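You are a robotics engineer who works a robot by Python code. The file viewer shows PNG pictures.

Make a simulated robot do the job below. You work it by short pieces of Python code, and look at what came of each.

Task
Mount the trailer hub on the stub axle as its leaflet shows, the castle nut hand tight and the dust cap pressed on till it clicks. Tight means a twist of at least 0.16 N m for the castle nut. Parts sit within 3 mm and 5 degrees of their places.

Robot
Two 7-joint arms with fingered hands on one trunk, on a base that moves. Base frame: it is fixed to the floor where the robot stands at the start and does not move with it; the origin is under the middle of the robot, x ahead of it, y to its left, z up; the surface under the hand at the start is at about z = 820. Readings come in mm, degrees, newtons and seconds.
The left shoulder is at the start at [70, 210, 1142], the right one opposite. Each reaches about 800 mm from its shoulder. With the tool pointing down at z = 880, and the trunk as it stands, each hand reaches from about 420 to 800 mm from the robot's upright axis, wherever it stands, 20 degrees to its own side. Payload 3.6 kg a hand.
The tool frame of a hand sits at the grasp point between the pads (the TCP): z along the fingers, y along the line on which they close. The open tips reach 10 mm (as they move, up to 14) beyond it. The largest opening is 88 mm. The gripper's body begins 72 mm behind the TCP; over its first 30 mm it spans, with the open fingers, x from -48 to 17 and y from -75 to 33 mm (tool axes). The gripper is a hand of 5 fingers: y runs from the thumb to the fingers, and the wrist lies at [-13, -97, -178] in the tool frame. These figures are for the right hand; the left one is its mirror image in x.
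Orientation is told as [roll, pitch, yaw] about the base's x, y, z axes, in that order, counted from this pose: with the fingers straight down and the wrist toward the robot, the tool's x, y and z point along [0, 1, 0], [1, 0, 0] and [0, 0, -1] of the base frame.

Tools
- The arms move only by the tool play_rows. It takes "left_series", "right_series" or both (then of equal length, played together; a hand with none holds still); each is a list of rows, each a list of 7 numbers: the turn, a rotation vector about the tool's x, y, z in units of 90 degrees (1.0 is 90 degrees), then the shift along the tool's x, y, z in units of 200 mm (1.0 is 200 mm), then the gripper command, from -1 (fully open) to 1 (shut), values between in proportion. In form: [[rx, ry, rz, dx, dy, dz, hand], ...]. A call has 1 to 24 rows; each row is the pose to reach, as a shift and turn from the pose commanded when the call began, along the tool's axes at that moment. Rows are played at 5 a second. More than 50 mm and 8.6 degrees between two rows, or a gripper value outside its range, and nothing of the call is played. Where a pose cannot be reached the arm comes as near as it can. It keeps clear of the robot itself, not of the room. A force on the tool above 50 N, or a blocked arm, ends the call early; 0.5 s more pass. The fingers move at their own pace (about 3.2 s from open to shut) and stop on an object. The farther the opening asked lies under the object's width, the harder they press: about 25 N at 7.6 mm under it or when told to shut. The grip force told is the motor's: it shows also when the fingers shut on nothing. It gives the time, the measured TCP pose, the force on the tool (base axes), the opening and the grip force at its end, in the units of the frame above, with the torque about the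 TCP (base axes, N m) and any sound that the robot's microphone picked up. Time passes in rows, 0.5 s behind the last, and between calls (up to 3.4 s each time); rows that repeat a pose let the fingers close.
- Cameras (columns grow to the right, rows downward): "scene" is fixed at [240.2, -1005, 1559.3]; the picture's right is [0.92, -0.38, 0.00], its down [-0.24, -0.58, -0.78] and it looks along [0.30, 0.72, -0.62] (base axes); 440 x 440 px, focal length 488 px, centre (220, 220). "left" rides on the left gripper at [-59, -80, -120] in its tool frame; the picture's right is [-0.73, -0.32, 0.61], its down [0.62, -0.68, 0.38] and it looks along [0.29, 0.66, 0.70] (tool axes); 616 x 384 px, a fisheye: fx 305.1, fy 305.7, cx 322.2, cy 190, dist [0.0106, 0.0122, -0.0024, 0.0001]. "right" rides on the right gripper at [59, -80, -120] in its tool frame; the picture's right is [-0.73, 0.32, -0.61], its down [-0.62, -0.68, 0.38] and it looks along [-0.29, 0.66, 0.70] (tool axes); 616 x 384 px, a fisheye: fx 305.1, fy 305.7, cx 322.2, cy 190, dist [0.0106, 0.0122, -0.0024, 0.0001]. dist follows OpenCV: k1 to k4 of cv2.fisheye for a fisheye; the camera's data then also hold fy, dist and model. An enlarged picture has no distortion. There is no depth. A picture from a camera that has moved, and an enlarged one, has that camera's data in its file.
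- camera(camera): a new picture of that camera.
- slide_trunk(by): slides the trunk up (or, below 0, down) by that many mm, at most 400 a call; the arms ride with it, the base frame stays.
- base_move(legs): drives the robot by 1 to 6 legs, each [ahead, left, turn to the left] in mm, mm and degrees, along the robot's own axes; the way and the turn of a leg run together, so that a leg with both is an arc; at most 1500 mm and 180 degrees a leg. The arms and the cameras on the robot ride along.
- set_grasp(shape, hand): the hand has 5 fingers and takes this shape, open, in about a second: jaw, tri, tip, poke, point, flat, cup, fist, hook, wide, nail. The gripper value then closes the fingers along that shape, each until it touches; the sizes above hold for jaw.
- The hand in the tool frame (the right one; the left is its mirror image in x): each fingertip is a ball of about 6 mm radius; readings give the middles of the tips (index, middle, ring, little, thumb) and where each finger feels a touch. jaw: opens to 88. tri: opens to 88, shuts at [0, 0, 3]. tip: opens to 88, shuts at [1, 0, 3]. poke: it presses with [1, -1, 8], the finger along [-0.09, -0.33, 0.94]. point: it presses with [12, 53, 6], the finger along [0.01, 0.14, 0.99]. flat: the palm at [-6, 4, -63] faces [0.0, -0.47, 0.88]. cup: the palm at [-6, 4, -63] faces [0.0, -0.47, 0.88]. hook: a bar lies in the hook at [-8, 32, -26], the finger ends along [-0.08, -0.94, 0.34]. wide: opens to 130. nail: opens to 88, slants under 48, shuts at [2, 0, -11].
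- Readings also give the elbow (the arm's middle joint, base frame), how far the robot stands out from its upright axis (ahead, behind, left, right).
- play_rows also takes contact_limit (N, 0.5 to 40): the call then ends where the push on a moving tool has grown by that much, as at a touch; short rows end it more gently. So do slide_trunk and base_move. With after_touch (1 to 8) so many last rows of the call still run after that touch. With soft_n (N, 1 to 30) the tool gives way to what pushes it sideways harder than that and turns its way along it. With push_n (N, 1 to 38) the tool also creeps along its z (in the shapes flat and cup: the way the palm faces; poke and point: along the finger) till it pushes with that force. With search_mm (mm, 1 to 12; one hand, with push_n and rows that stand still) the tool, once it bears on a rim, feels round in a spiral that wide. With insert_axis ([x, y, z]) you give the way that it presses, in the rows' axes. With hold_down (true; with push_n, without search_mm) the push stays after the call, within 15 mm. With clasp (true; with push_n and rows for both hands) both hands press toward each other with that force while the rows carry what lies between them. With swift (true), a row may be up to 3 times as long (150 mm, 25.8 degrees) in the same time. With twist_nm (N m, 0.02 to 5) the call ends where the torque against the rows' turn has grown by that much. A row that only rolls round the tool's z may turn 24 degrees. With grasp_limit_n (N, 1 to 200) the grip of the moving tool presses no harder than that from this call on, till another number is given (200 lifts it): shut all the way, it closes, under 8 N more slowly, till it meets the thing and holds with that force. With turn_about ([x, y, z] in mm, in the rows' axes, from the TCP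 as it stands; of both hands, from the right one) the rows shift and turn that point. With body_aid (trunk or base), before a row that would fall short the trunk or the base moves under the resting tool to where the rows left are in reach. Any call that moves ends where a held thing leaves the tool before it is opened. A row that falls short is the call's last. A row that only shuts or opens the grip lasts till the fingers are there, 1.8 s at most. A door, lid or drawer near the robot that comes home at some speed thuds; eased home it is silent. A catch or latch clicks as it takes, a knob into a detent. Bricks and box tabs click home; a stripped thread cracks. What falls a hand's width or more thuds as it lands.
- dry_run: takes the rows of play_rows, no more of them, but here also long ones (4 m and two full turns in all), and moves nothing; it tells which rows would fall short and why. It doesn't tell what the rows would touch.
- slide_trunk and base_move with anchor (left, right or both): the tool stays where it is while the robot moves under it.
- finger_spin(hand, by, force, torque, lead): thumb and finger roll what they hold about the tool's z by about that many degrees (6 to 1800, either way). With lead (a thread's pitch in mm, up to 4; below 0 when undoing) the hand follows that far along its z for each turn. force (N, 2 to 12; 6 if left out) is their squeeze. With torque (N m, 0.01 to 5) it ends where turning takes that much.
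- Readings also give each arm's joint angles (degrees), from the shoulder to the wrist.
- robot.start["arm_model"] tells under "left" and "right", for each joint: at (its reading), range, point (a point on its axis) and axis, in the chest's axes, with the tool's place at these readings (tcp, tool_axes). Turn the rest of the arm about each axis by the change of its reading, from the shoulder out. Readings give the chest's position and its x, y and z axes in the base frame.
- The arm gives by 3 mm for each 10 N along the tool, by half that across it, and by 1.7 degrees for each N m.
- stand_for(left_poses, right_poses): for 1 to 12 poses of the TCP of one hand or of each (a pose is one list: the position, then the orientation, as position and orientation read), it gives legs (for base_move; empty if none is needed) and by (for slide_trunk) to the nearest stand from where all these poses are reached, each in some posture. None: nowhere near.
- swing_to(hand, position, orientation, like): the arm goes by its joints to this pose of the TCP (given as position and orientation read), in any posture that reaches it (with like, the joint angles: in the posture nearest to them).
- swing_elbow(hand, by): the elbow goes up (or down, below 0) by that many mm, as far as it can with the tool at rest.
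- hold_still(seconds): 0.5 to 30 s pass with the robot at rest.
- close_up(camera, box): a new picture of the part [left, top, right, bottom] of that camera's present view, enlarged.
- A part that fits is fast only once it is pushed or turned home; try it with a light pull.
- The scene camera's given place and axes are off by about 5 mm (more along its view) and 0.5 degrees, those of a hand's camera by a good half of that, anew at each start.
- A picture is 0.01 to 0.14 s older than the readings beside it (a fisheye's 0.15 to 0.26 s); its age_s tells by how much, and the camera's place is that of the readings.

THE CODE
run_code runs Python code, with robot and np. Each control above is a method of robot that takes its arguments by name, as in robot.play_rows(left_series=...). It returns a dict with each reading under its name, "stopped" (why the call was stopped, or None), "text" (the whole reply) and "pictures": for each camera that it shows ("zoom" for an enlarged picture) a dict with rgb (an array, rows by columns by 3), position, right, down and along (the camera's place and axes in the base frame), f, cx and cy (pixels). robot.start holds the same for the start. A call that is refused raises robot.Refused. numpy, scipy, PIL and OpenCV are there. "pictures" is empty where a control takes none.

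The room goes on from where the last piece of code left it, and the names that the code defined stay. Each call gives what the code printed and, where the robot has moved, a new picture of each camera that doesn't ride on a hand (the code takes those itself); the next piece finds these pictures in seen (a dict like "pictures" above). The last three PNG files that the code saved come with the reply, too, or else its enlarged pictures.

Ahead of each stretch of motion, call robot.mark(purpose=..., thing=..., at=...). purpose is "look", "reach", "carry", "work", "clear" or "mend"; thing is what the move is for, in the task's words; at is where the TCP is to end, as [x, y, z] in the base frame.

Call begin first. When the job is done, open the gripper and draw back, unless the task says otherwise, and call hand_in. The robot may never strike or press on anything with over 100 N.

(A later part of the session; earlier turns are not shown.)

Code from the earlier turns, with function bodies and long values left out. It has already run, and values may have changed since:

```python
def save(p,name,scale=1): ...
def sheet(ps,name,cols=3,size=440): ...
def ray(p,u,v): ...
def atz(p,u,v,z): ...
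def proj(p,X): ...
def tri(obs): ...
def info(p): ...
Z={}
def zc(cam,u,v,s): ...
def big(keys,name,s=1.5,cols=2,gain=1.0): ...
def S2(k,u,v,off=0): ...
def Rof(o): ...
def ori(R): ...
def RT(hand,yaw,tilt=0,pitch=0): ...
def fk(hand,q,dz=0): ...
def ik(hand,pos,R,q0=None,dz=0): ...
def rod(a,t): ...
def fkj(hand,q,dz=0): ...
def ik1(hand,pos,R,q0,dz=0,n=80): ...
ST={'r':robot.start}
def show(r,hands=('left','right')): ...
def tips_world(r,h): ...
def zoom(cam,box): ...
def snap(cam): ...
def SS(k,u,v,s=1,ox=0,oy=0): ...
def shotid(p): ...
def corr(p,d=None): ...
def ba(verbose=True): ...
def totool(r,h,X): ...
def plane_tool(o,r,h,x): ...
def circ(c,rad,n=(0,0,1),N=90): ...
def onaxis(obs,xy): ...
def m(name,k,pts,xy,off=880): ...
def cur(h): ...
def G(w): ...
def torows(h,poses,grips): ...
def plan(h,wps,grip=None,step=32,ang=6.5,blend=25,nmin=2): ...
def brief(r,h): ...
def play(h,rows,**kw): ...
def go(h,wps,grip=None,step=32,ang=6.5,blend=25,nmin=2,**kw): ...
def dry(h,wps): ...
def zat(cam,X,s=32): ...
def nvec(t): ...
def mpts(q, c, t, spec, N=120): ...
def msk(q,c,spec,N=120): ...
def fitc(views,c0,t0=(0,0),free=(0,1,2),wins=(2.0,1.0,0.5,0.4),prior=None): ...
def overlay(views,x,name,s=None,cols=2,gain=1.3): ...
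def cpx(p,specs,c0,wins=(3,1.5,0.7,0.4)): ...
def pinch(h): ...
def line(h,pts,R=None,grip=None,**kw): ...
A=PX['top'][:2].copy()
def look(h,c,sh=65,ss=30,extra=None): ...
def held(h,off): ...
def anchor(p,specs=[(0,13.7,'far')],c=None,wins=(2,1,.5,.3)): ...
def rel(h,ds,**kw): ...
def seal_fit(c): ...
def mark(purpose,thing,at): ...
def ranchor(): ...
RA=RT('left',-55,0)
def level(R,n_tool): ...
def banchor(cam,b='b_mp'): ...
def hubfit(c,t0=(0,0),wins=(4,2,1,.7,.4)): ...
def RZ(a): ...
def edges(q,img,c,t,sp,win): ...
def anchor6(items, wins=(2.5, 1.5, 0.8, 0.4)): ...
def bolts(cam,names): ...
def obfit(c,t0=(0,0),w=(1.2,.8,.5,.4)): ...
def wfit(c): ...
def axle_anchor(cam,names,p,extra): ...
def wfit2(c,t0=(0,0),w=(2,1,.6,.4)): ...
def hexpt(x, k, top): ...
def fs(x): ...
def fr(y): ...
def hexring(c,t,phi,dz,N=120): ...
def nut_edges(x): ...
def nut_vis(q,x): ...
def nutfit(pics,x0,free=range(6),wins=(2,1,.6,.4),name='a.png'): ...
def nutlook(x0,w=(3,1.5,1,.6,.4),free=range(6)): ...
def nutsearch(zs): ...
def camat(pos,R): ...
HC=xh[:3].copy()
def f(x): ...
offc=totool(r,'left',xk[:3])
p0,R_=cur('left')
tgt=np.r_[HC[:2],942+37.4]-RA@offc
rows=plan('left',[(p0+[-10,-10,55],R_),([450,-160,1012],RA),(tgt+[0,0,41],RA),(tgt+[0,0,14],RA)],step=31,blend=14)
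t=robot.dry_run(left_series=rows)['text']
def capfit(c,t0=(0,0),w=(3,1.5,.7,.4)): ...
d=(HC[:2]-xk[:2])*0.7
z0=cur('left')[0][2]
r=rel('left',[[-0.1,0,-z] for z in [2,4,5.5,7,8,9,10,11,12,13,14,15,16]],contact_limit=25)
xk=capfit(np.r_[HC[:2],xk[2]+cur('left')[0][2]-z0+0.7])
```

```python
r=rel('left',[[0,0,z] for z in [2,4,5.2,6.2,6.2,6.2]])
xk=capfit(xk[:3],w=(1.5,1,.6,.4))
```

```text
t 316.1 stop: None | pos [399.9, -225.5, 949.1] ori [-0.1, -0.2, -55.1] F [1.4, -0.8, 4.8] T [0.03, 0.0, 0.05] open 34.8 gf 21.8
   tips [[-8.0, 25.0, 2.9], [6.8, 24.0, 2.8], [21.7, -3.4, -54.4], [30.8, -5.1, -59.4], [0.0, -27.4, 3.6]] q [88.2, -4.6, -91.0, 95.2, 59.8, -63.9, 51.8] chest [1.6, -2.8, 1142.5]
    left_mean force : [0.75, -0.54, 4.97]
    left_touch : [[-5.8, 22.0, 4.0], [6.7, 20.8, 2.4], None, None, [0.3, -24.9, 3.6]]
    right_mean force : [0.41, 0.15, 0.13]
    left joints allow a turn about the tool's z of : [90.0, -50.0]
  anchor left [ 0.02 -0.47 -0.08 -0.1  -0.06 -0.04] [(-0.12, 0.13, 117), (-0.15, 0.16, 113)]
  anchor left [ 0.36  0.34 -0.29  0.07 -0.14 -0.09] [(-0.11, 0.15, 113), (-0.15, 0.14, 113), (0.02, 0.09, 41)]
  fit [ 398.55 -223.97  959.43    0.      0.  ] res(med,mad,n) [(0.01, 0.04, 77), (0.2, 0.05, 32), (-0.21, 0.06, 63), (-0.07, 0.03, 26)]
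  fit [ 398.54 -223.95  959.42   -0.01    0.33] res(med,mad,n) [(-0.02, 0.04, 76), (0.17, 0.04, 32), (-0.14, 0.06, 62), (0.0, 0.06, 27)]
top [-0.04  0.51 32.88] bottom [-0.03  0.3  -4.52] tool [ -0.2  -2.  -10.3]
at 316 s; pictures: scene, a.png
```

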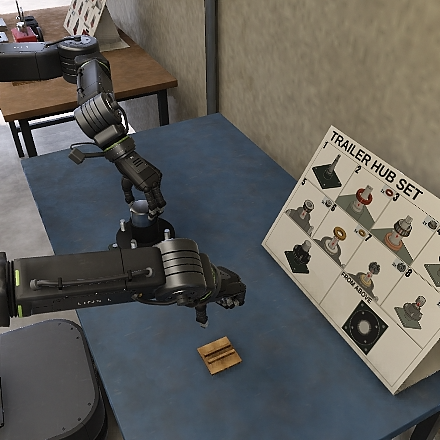

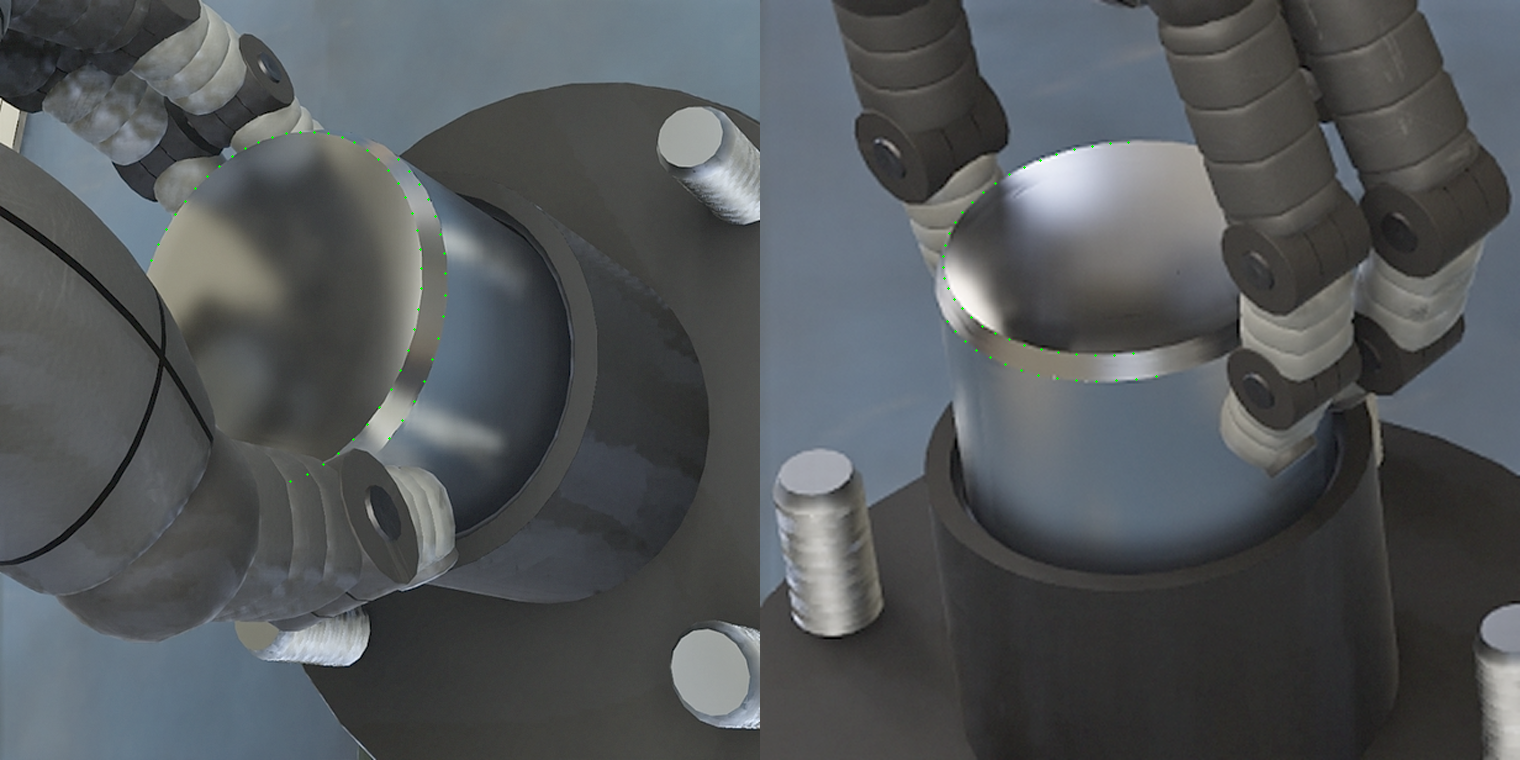

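```python
r=rel('left',[[0,0,z] for z in [1.2,2.4,3.5,3.5,3.5]])
if r['left_mean force'][2]>-2.0:
    r=rel('left',[[0,0,z] for z in [0.8,1.5,1.5,1.5]])
xk=capfit(xk[:3],w=(1.5,1,.6,.4))
```

```text
t 317.2 stop: None | pos [400.2, -224.8, 952.0] ori [-0.1, 0.1, -54.9] F [1.5, -0.3, -5.4] T [0.0, -0.05, 0.02] open 34.6 gf 22.3
   tips [[-8.0, 25.0, 2.9], [6.8, 24.0, 2.8], [21.7, -3.4, -54.4], [30.8, -5.1, -59.4], [0.0, -27.4, 3.6]] q [88.4, -4.6, -90.8, 95.4, 60.0, -64.2, 51.9] chest [3.9, -3.5, 1141.9]
    left_mean force : [1.02, -0.65, -4.54]
    left_touch : [[-5.1, 21.7, 3.4], [5.8, 20.0, 3.0], None, None, [0.4, -25.0, 3.1]]
    right_mean force : [0.33, -0.24, 0.03]
    left joints allow a turn about the tool's z of : [90.0, -50.0]
  anchor left [ 0.08 -0.52  0.61 -0.08 -0.11 -0.07] [(-0.12, 0.15, 117), (-0.14, 0.16, 115)]
  anchor left [ 0.76 -0.23  0.14 -0.01 -0.29 -0.06] [(-0.11, 0.16, 117), (-0.14, 0.16, 117), (0.01, 0.09, 43)]
  fit [ 398.54 -224.01  959.46    0.      0.  ] res(med,mad,n) [(0.03, 0.04, 77), (0.22, 0.04, 32), (-0.21, 0.06, 63), (-0.1, 0.05, 27)]
  fit [ 398.51 -223.98  959.45    0.01    0.33] res(med,mad,n) [(0.01, 0.04, 76), (0.17, 0.04, 32), (-0.15, 0.06, 63), (-0.04, 0.06, 27)]
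top [-0.07  0.49 32.91] bottom [-0.08  0.27 -4.49] tool [-0.9 -1.7 -7.4]
at 317 s; pictures: scene, a.png
```

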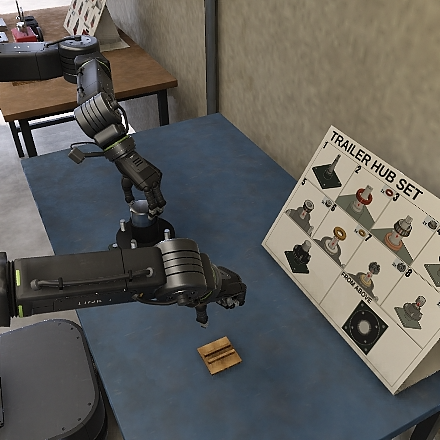

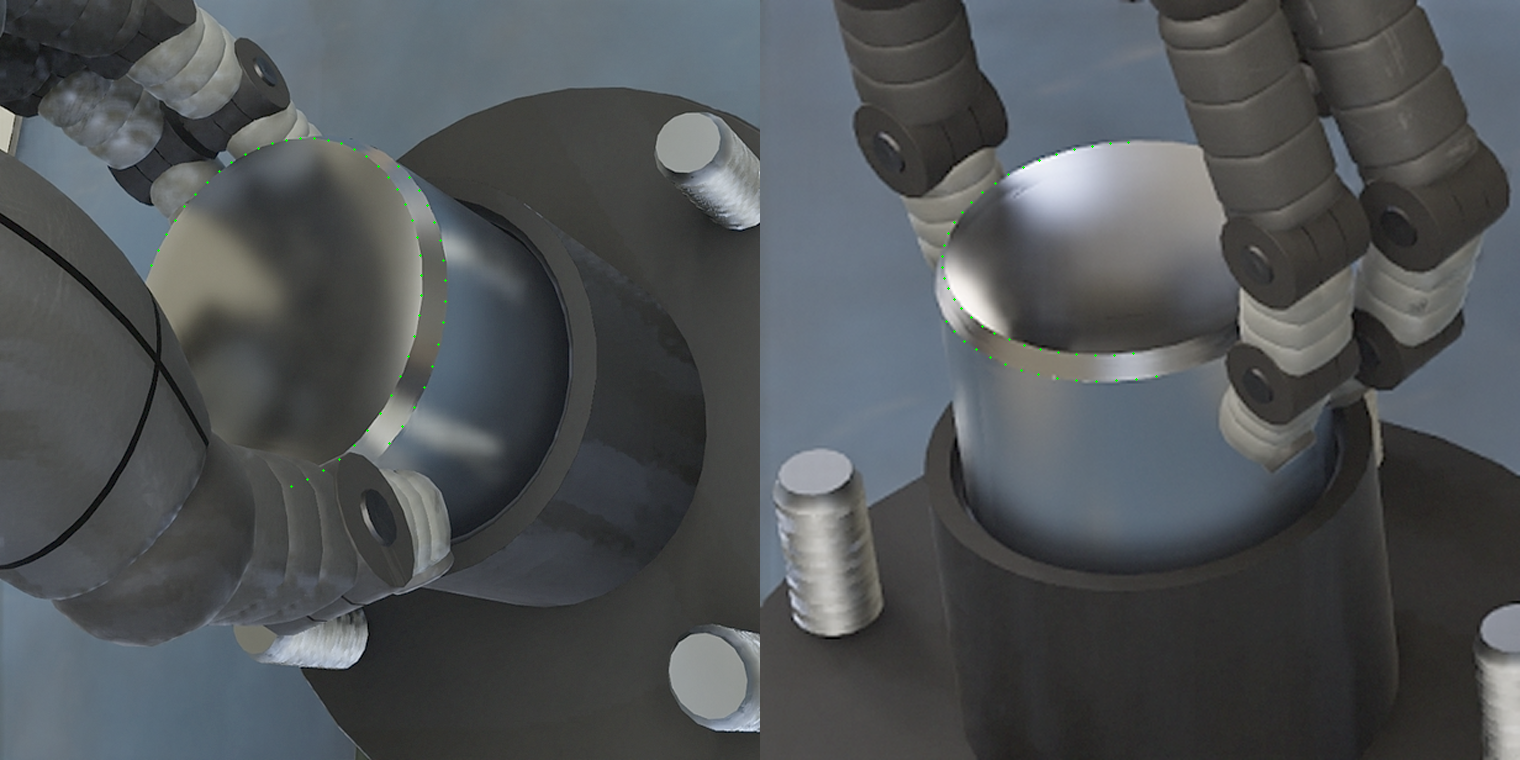

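```python
angs=[]
for u,v_ in [(686,143),(700,679)]:
    X=atz(corr(Z['t1']),*SS('t1',u,v_,760/616)[1:],HC[2]-16.9);angs.append(np.degrees(np.arctan2(*(X[:2]-HC[:2])[::-1])));print(round(angs[-1],1),np.linalg.norm(X[:2]-HC[:2]).round(1))
err=np.mean([(a-49.6+45)%90-45 for a in angs]);print('stud angle error',err)
if abs(err)<3.5:
    end=np.array([455,-40,1030.]);mark('clear','dust cap',end)
    r=rel('left',[[0,0,-1]]*2,grip=G(68))
    p0,R_=cur('left')
    r=go('left',[(p0+[0,0,55],R_),(end,RT('left',-62))],grip=-1.0,step=28,blend=15)
    c=np.r_[A,905];Z['t1']=zat('left',c,80);Z['t2']=zat('scene',c+[0,0,20],36);Z['t3']=zat('right',np.r_[A,870],80)
    anchor6(bolts('left',['b_pp','b_mp']))
    xk=fitc([(Z['t1'],[(0,45.2,'all')]),(Z['t2'],[(0,45.2,'all')])],xk[:3],free=range(5))
    big(['t1','t3'],'a.png',1.3,2,1.5);big(['t2'],'b.png',2,1,1.4);save(snap('left'),'c.png',2)
```

```text
-131.8 50.5
137.4 51.0
stud angle error -1.758262920854662
t 318.2 stop: None | pos [399.9, -224.4, 952.1] ori [-0.2, -0.1, -55.0] F [0.3, 0.4, -0.5] T [0.01, 0.01, 0.01] open 57.0 gf 0.0
   tips [[-7.4, 34.8, 4.0], [6.9, 33.3, 3.4], [21.4, -5.1, -53.0], [30.7, -5.7, -56.9], [0.4, -36.3, 2.3]] q [88.3, -4.5, -90.8, 95.3, 60.0, -64.1, 51.7] chest [1.1, -3.5, 1142.7]
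    left joints allow a turn about the tool's z of : [90.0, -50.0]
t 321.0 stop: None | pos [454.2, -39.0, 1030.5] ori [0.1, 0.3, -62.3] F [-0.2, 0.1, -0.4] T [0.01, 0.01, -0.02] open 87.4 gf 0.0
   tips [[-6.9, 48.9, 1.1], [7.3, 49.6, 4.1], [21.2, -5.7, -46.2], [30.1, -6.6, -51.6], [0.2, -50.3, 1.1]] q [95.1, 29.3, -83.0, 110.9, 83.9, -62.8, 22.6] chest [3.6, -1.6, 1141.5]
    left joints allow a turn about the tool's z of : [80.0, -120.0]
  anchor left [-0.11 -0.97  1.4   0.09 -0.04 -0.49] [(-0.08, 0.14, 119), (-0.09, 0.13, 117)]
  fit [ 398.53 -224.56  960.04   -0.09    0.03] res(med,mad,n) [(-0.07, 0.07, 120), (-0.09, 0.07, 119)]
at 321 s; pictures: scene, a.png, b.png, c.png
```

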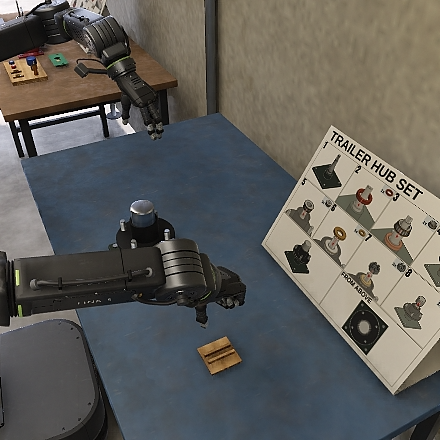

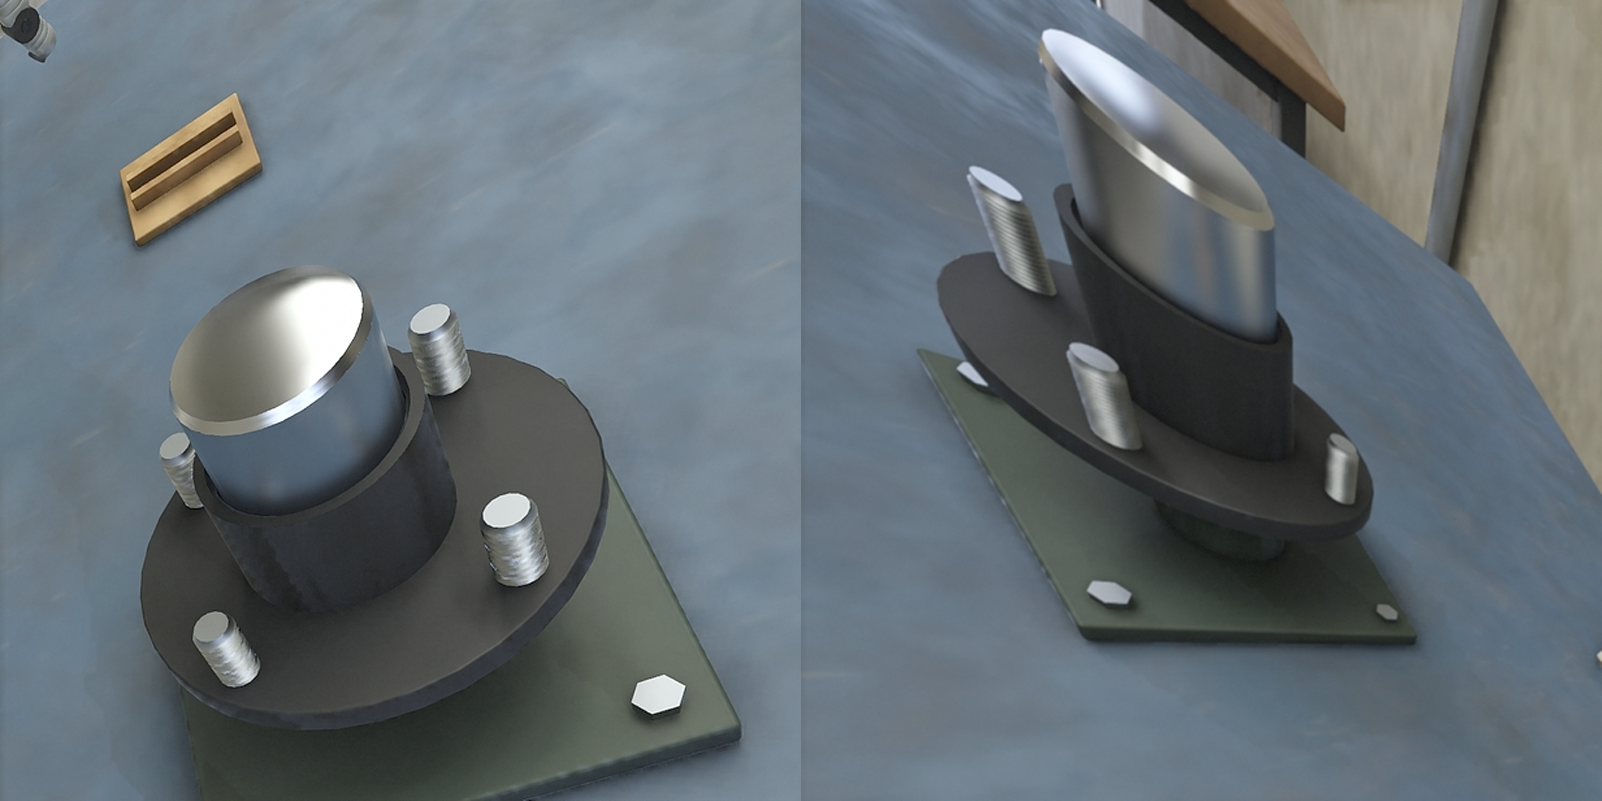

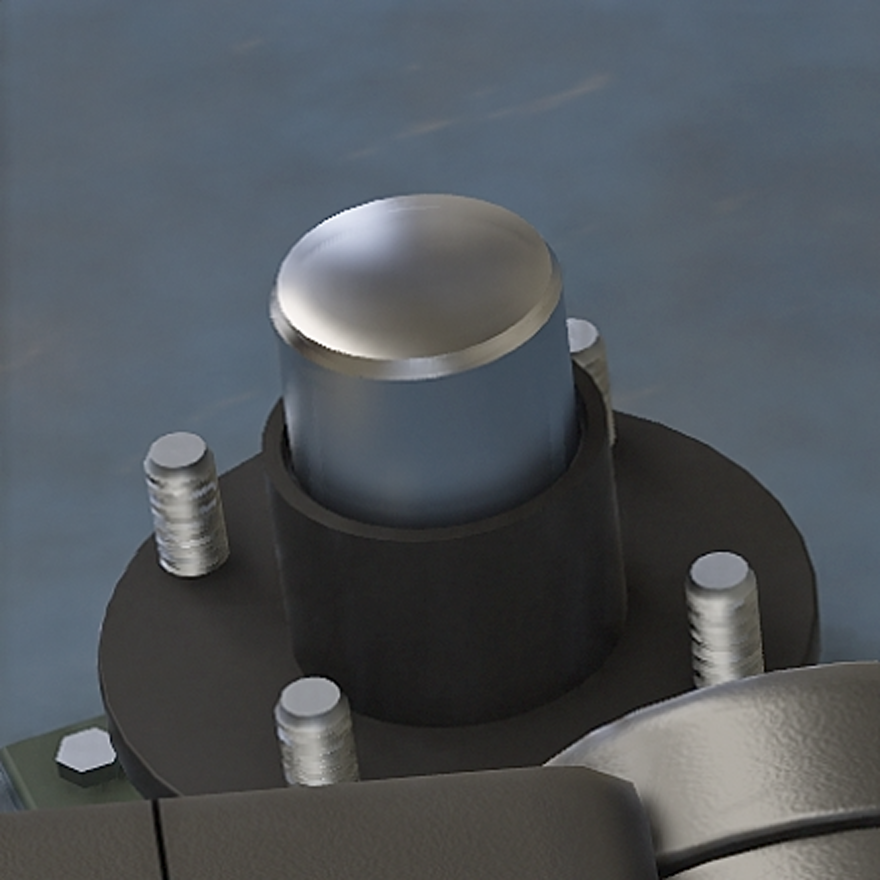

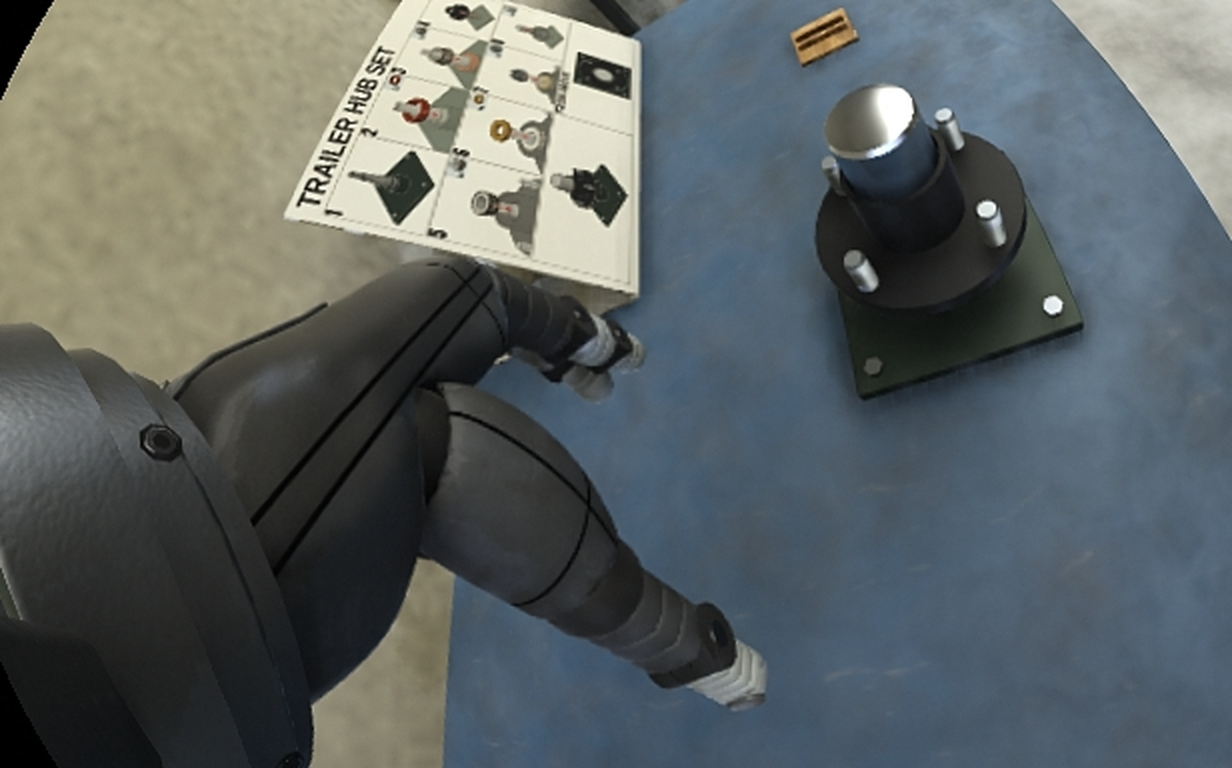

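Request:
hand_in()

```text
Handed in.
```

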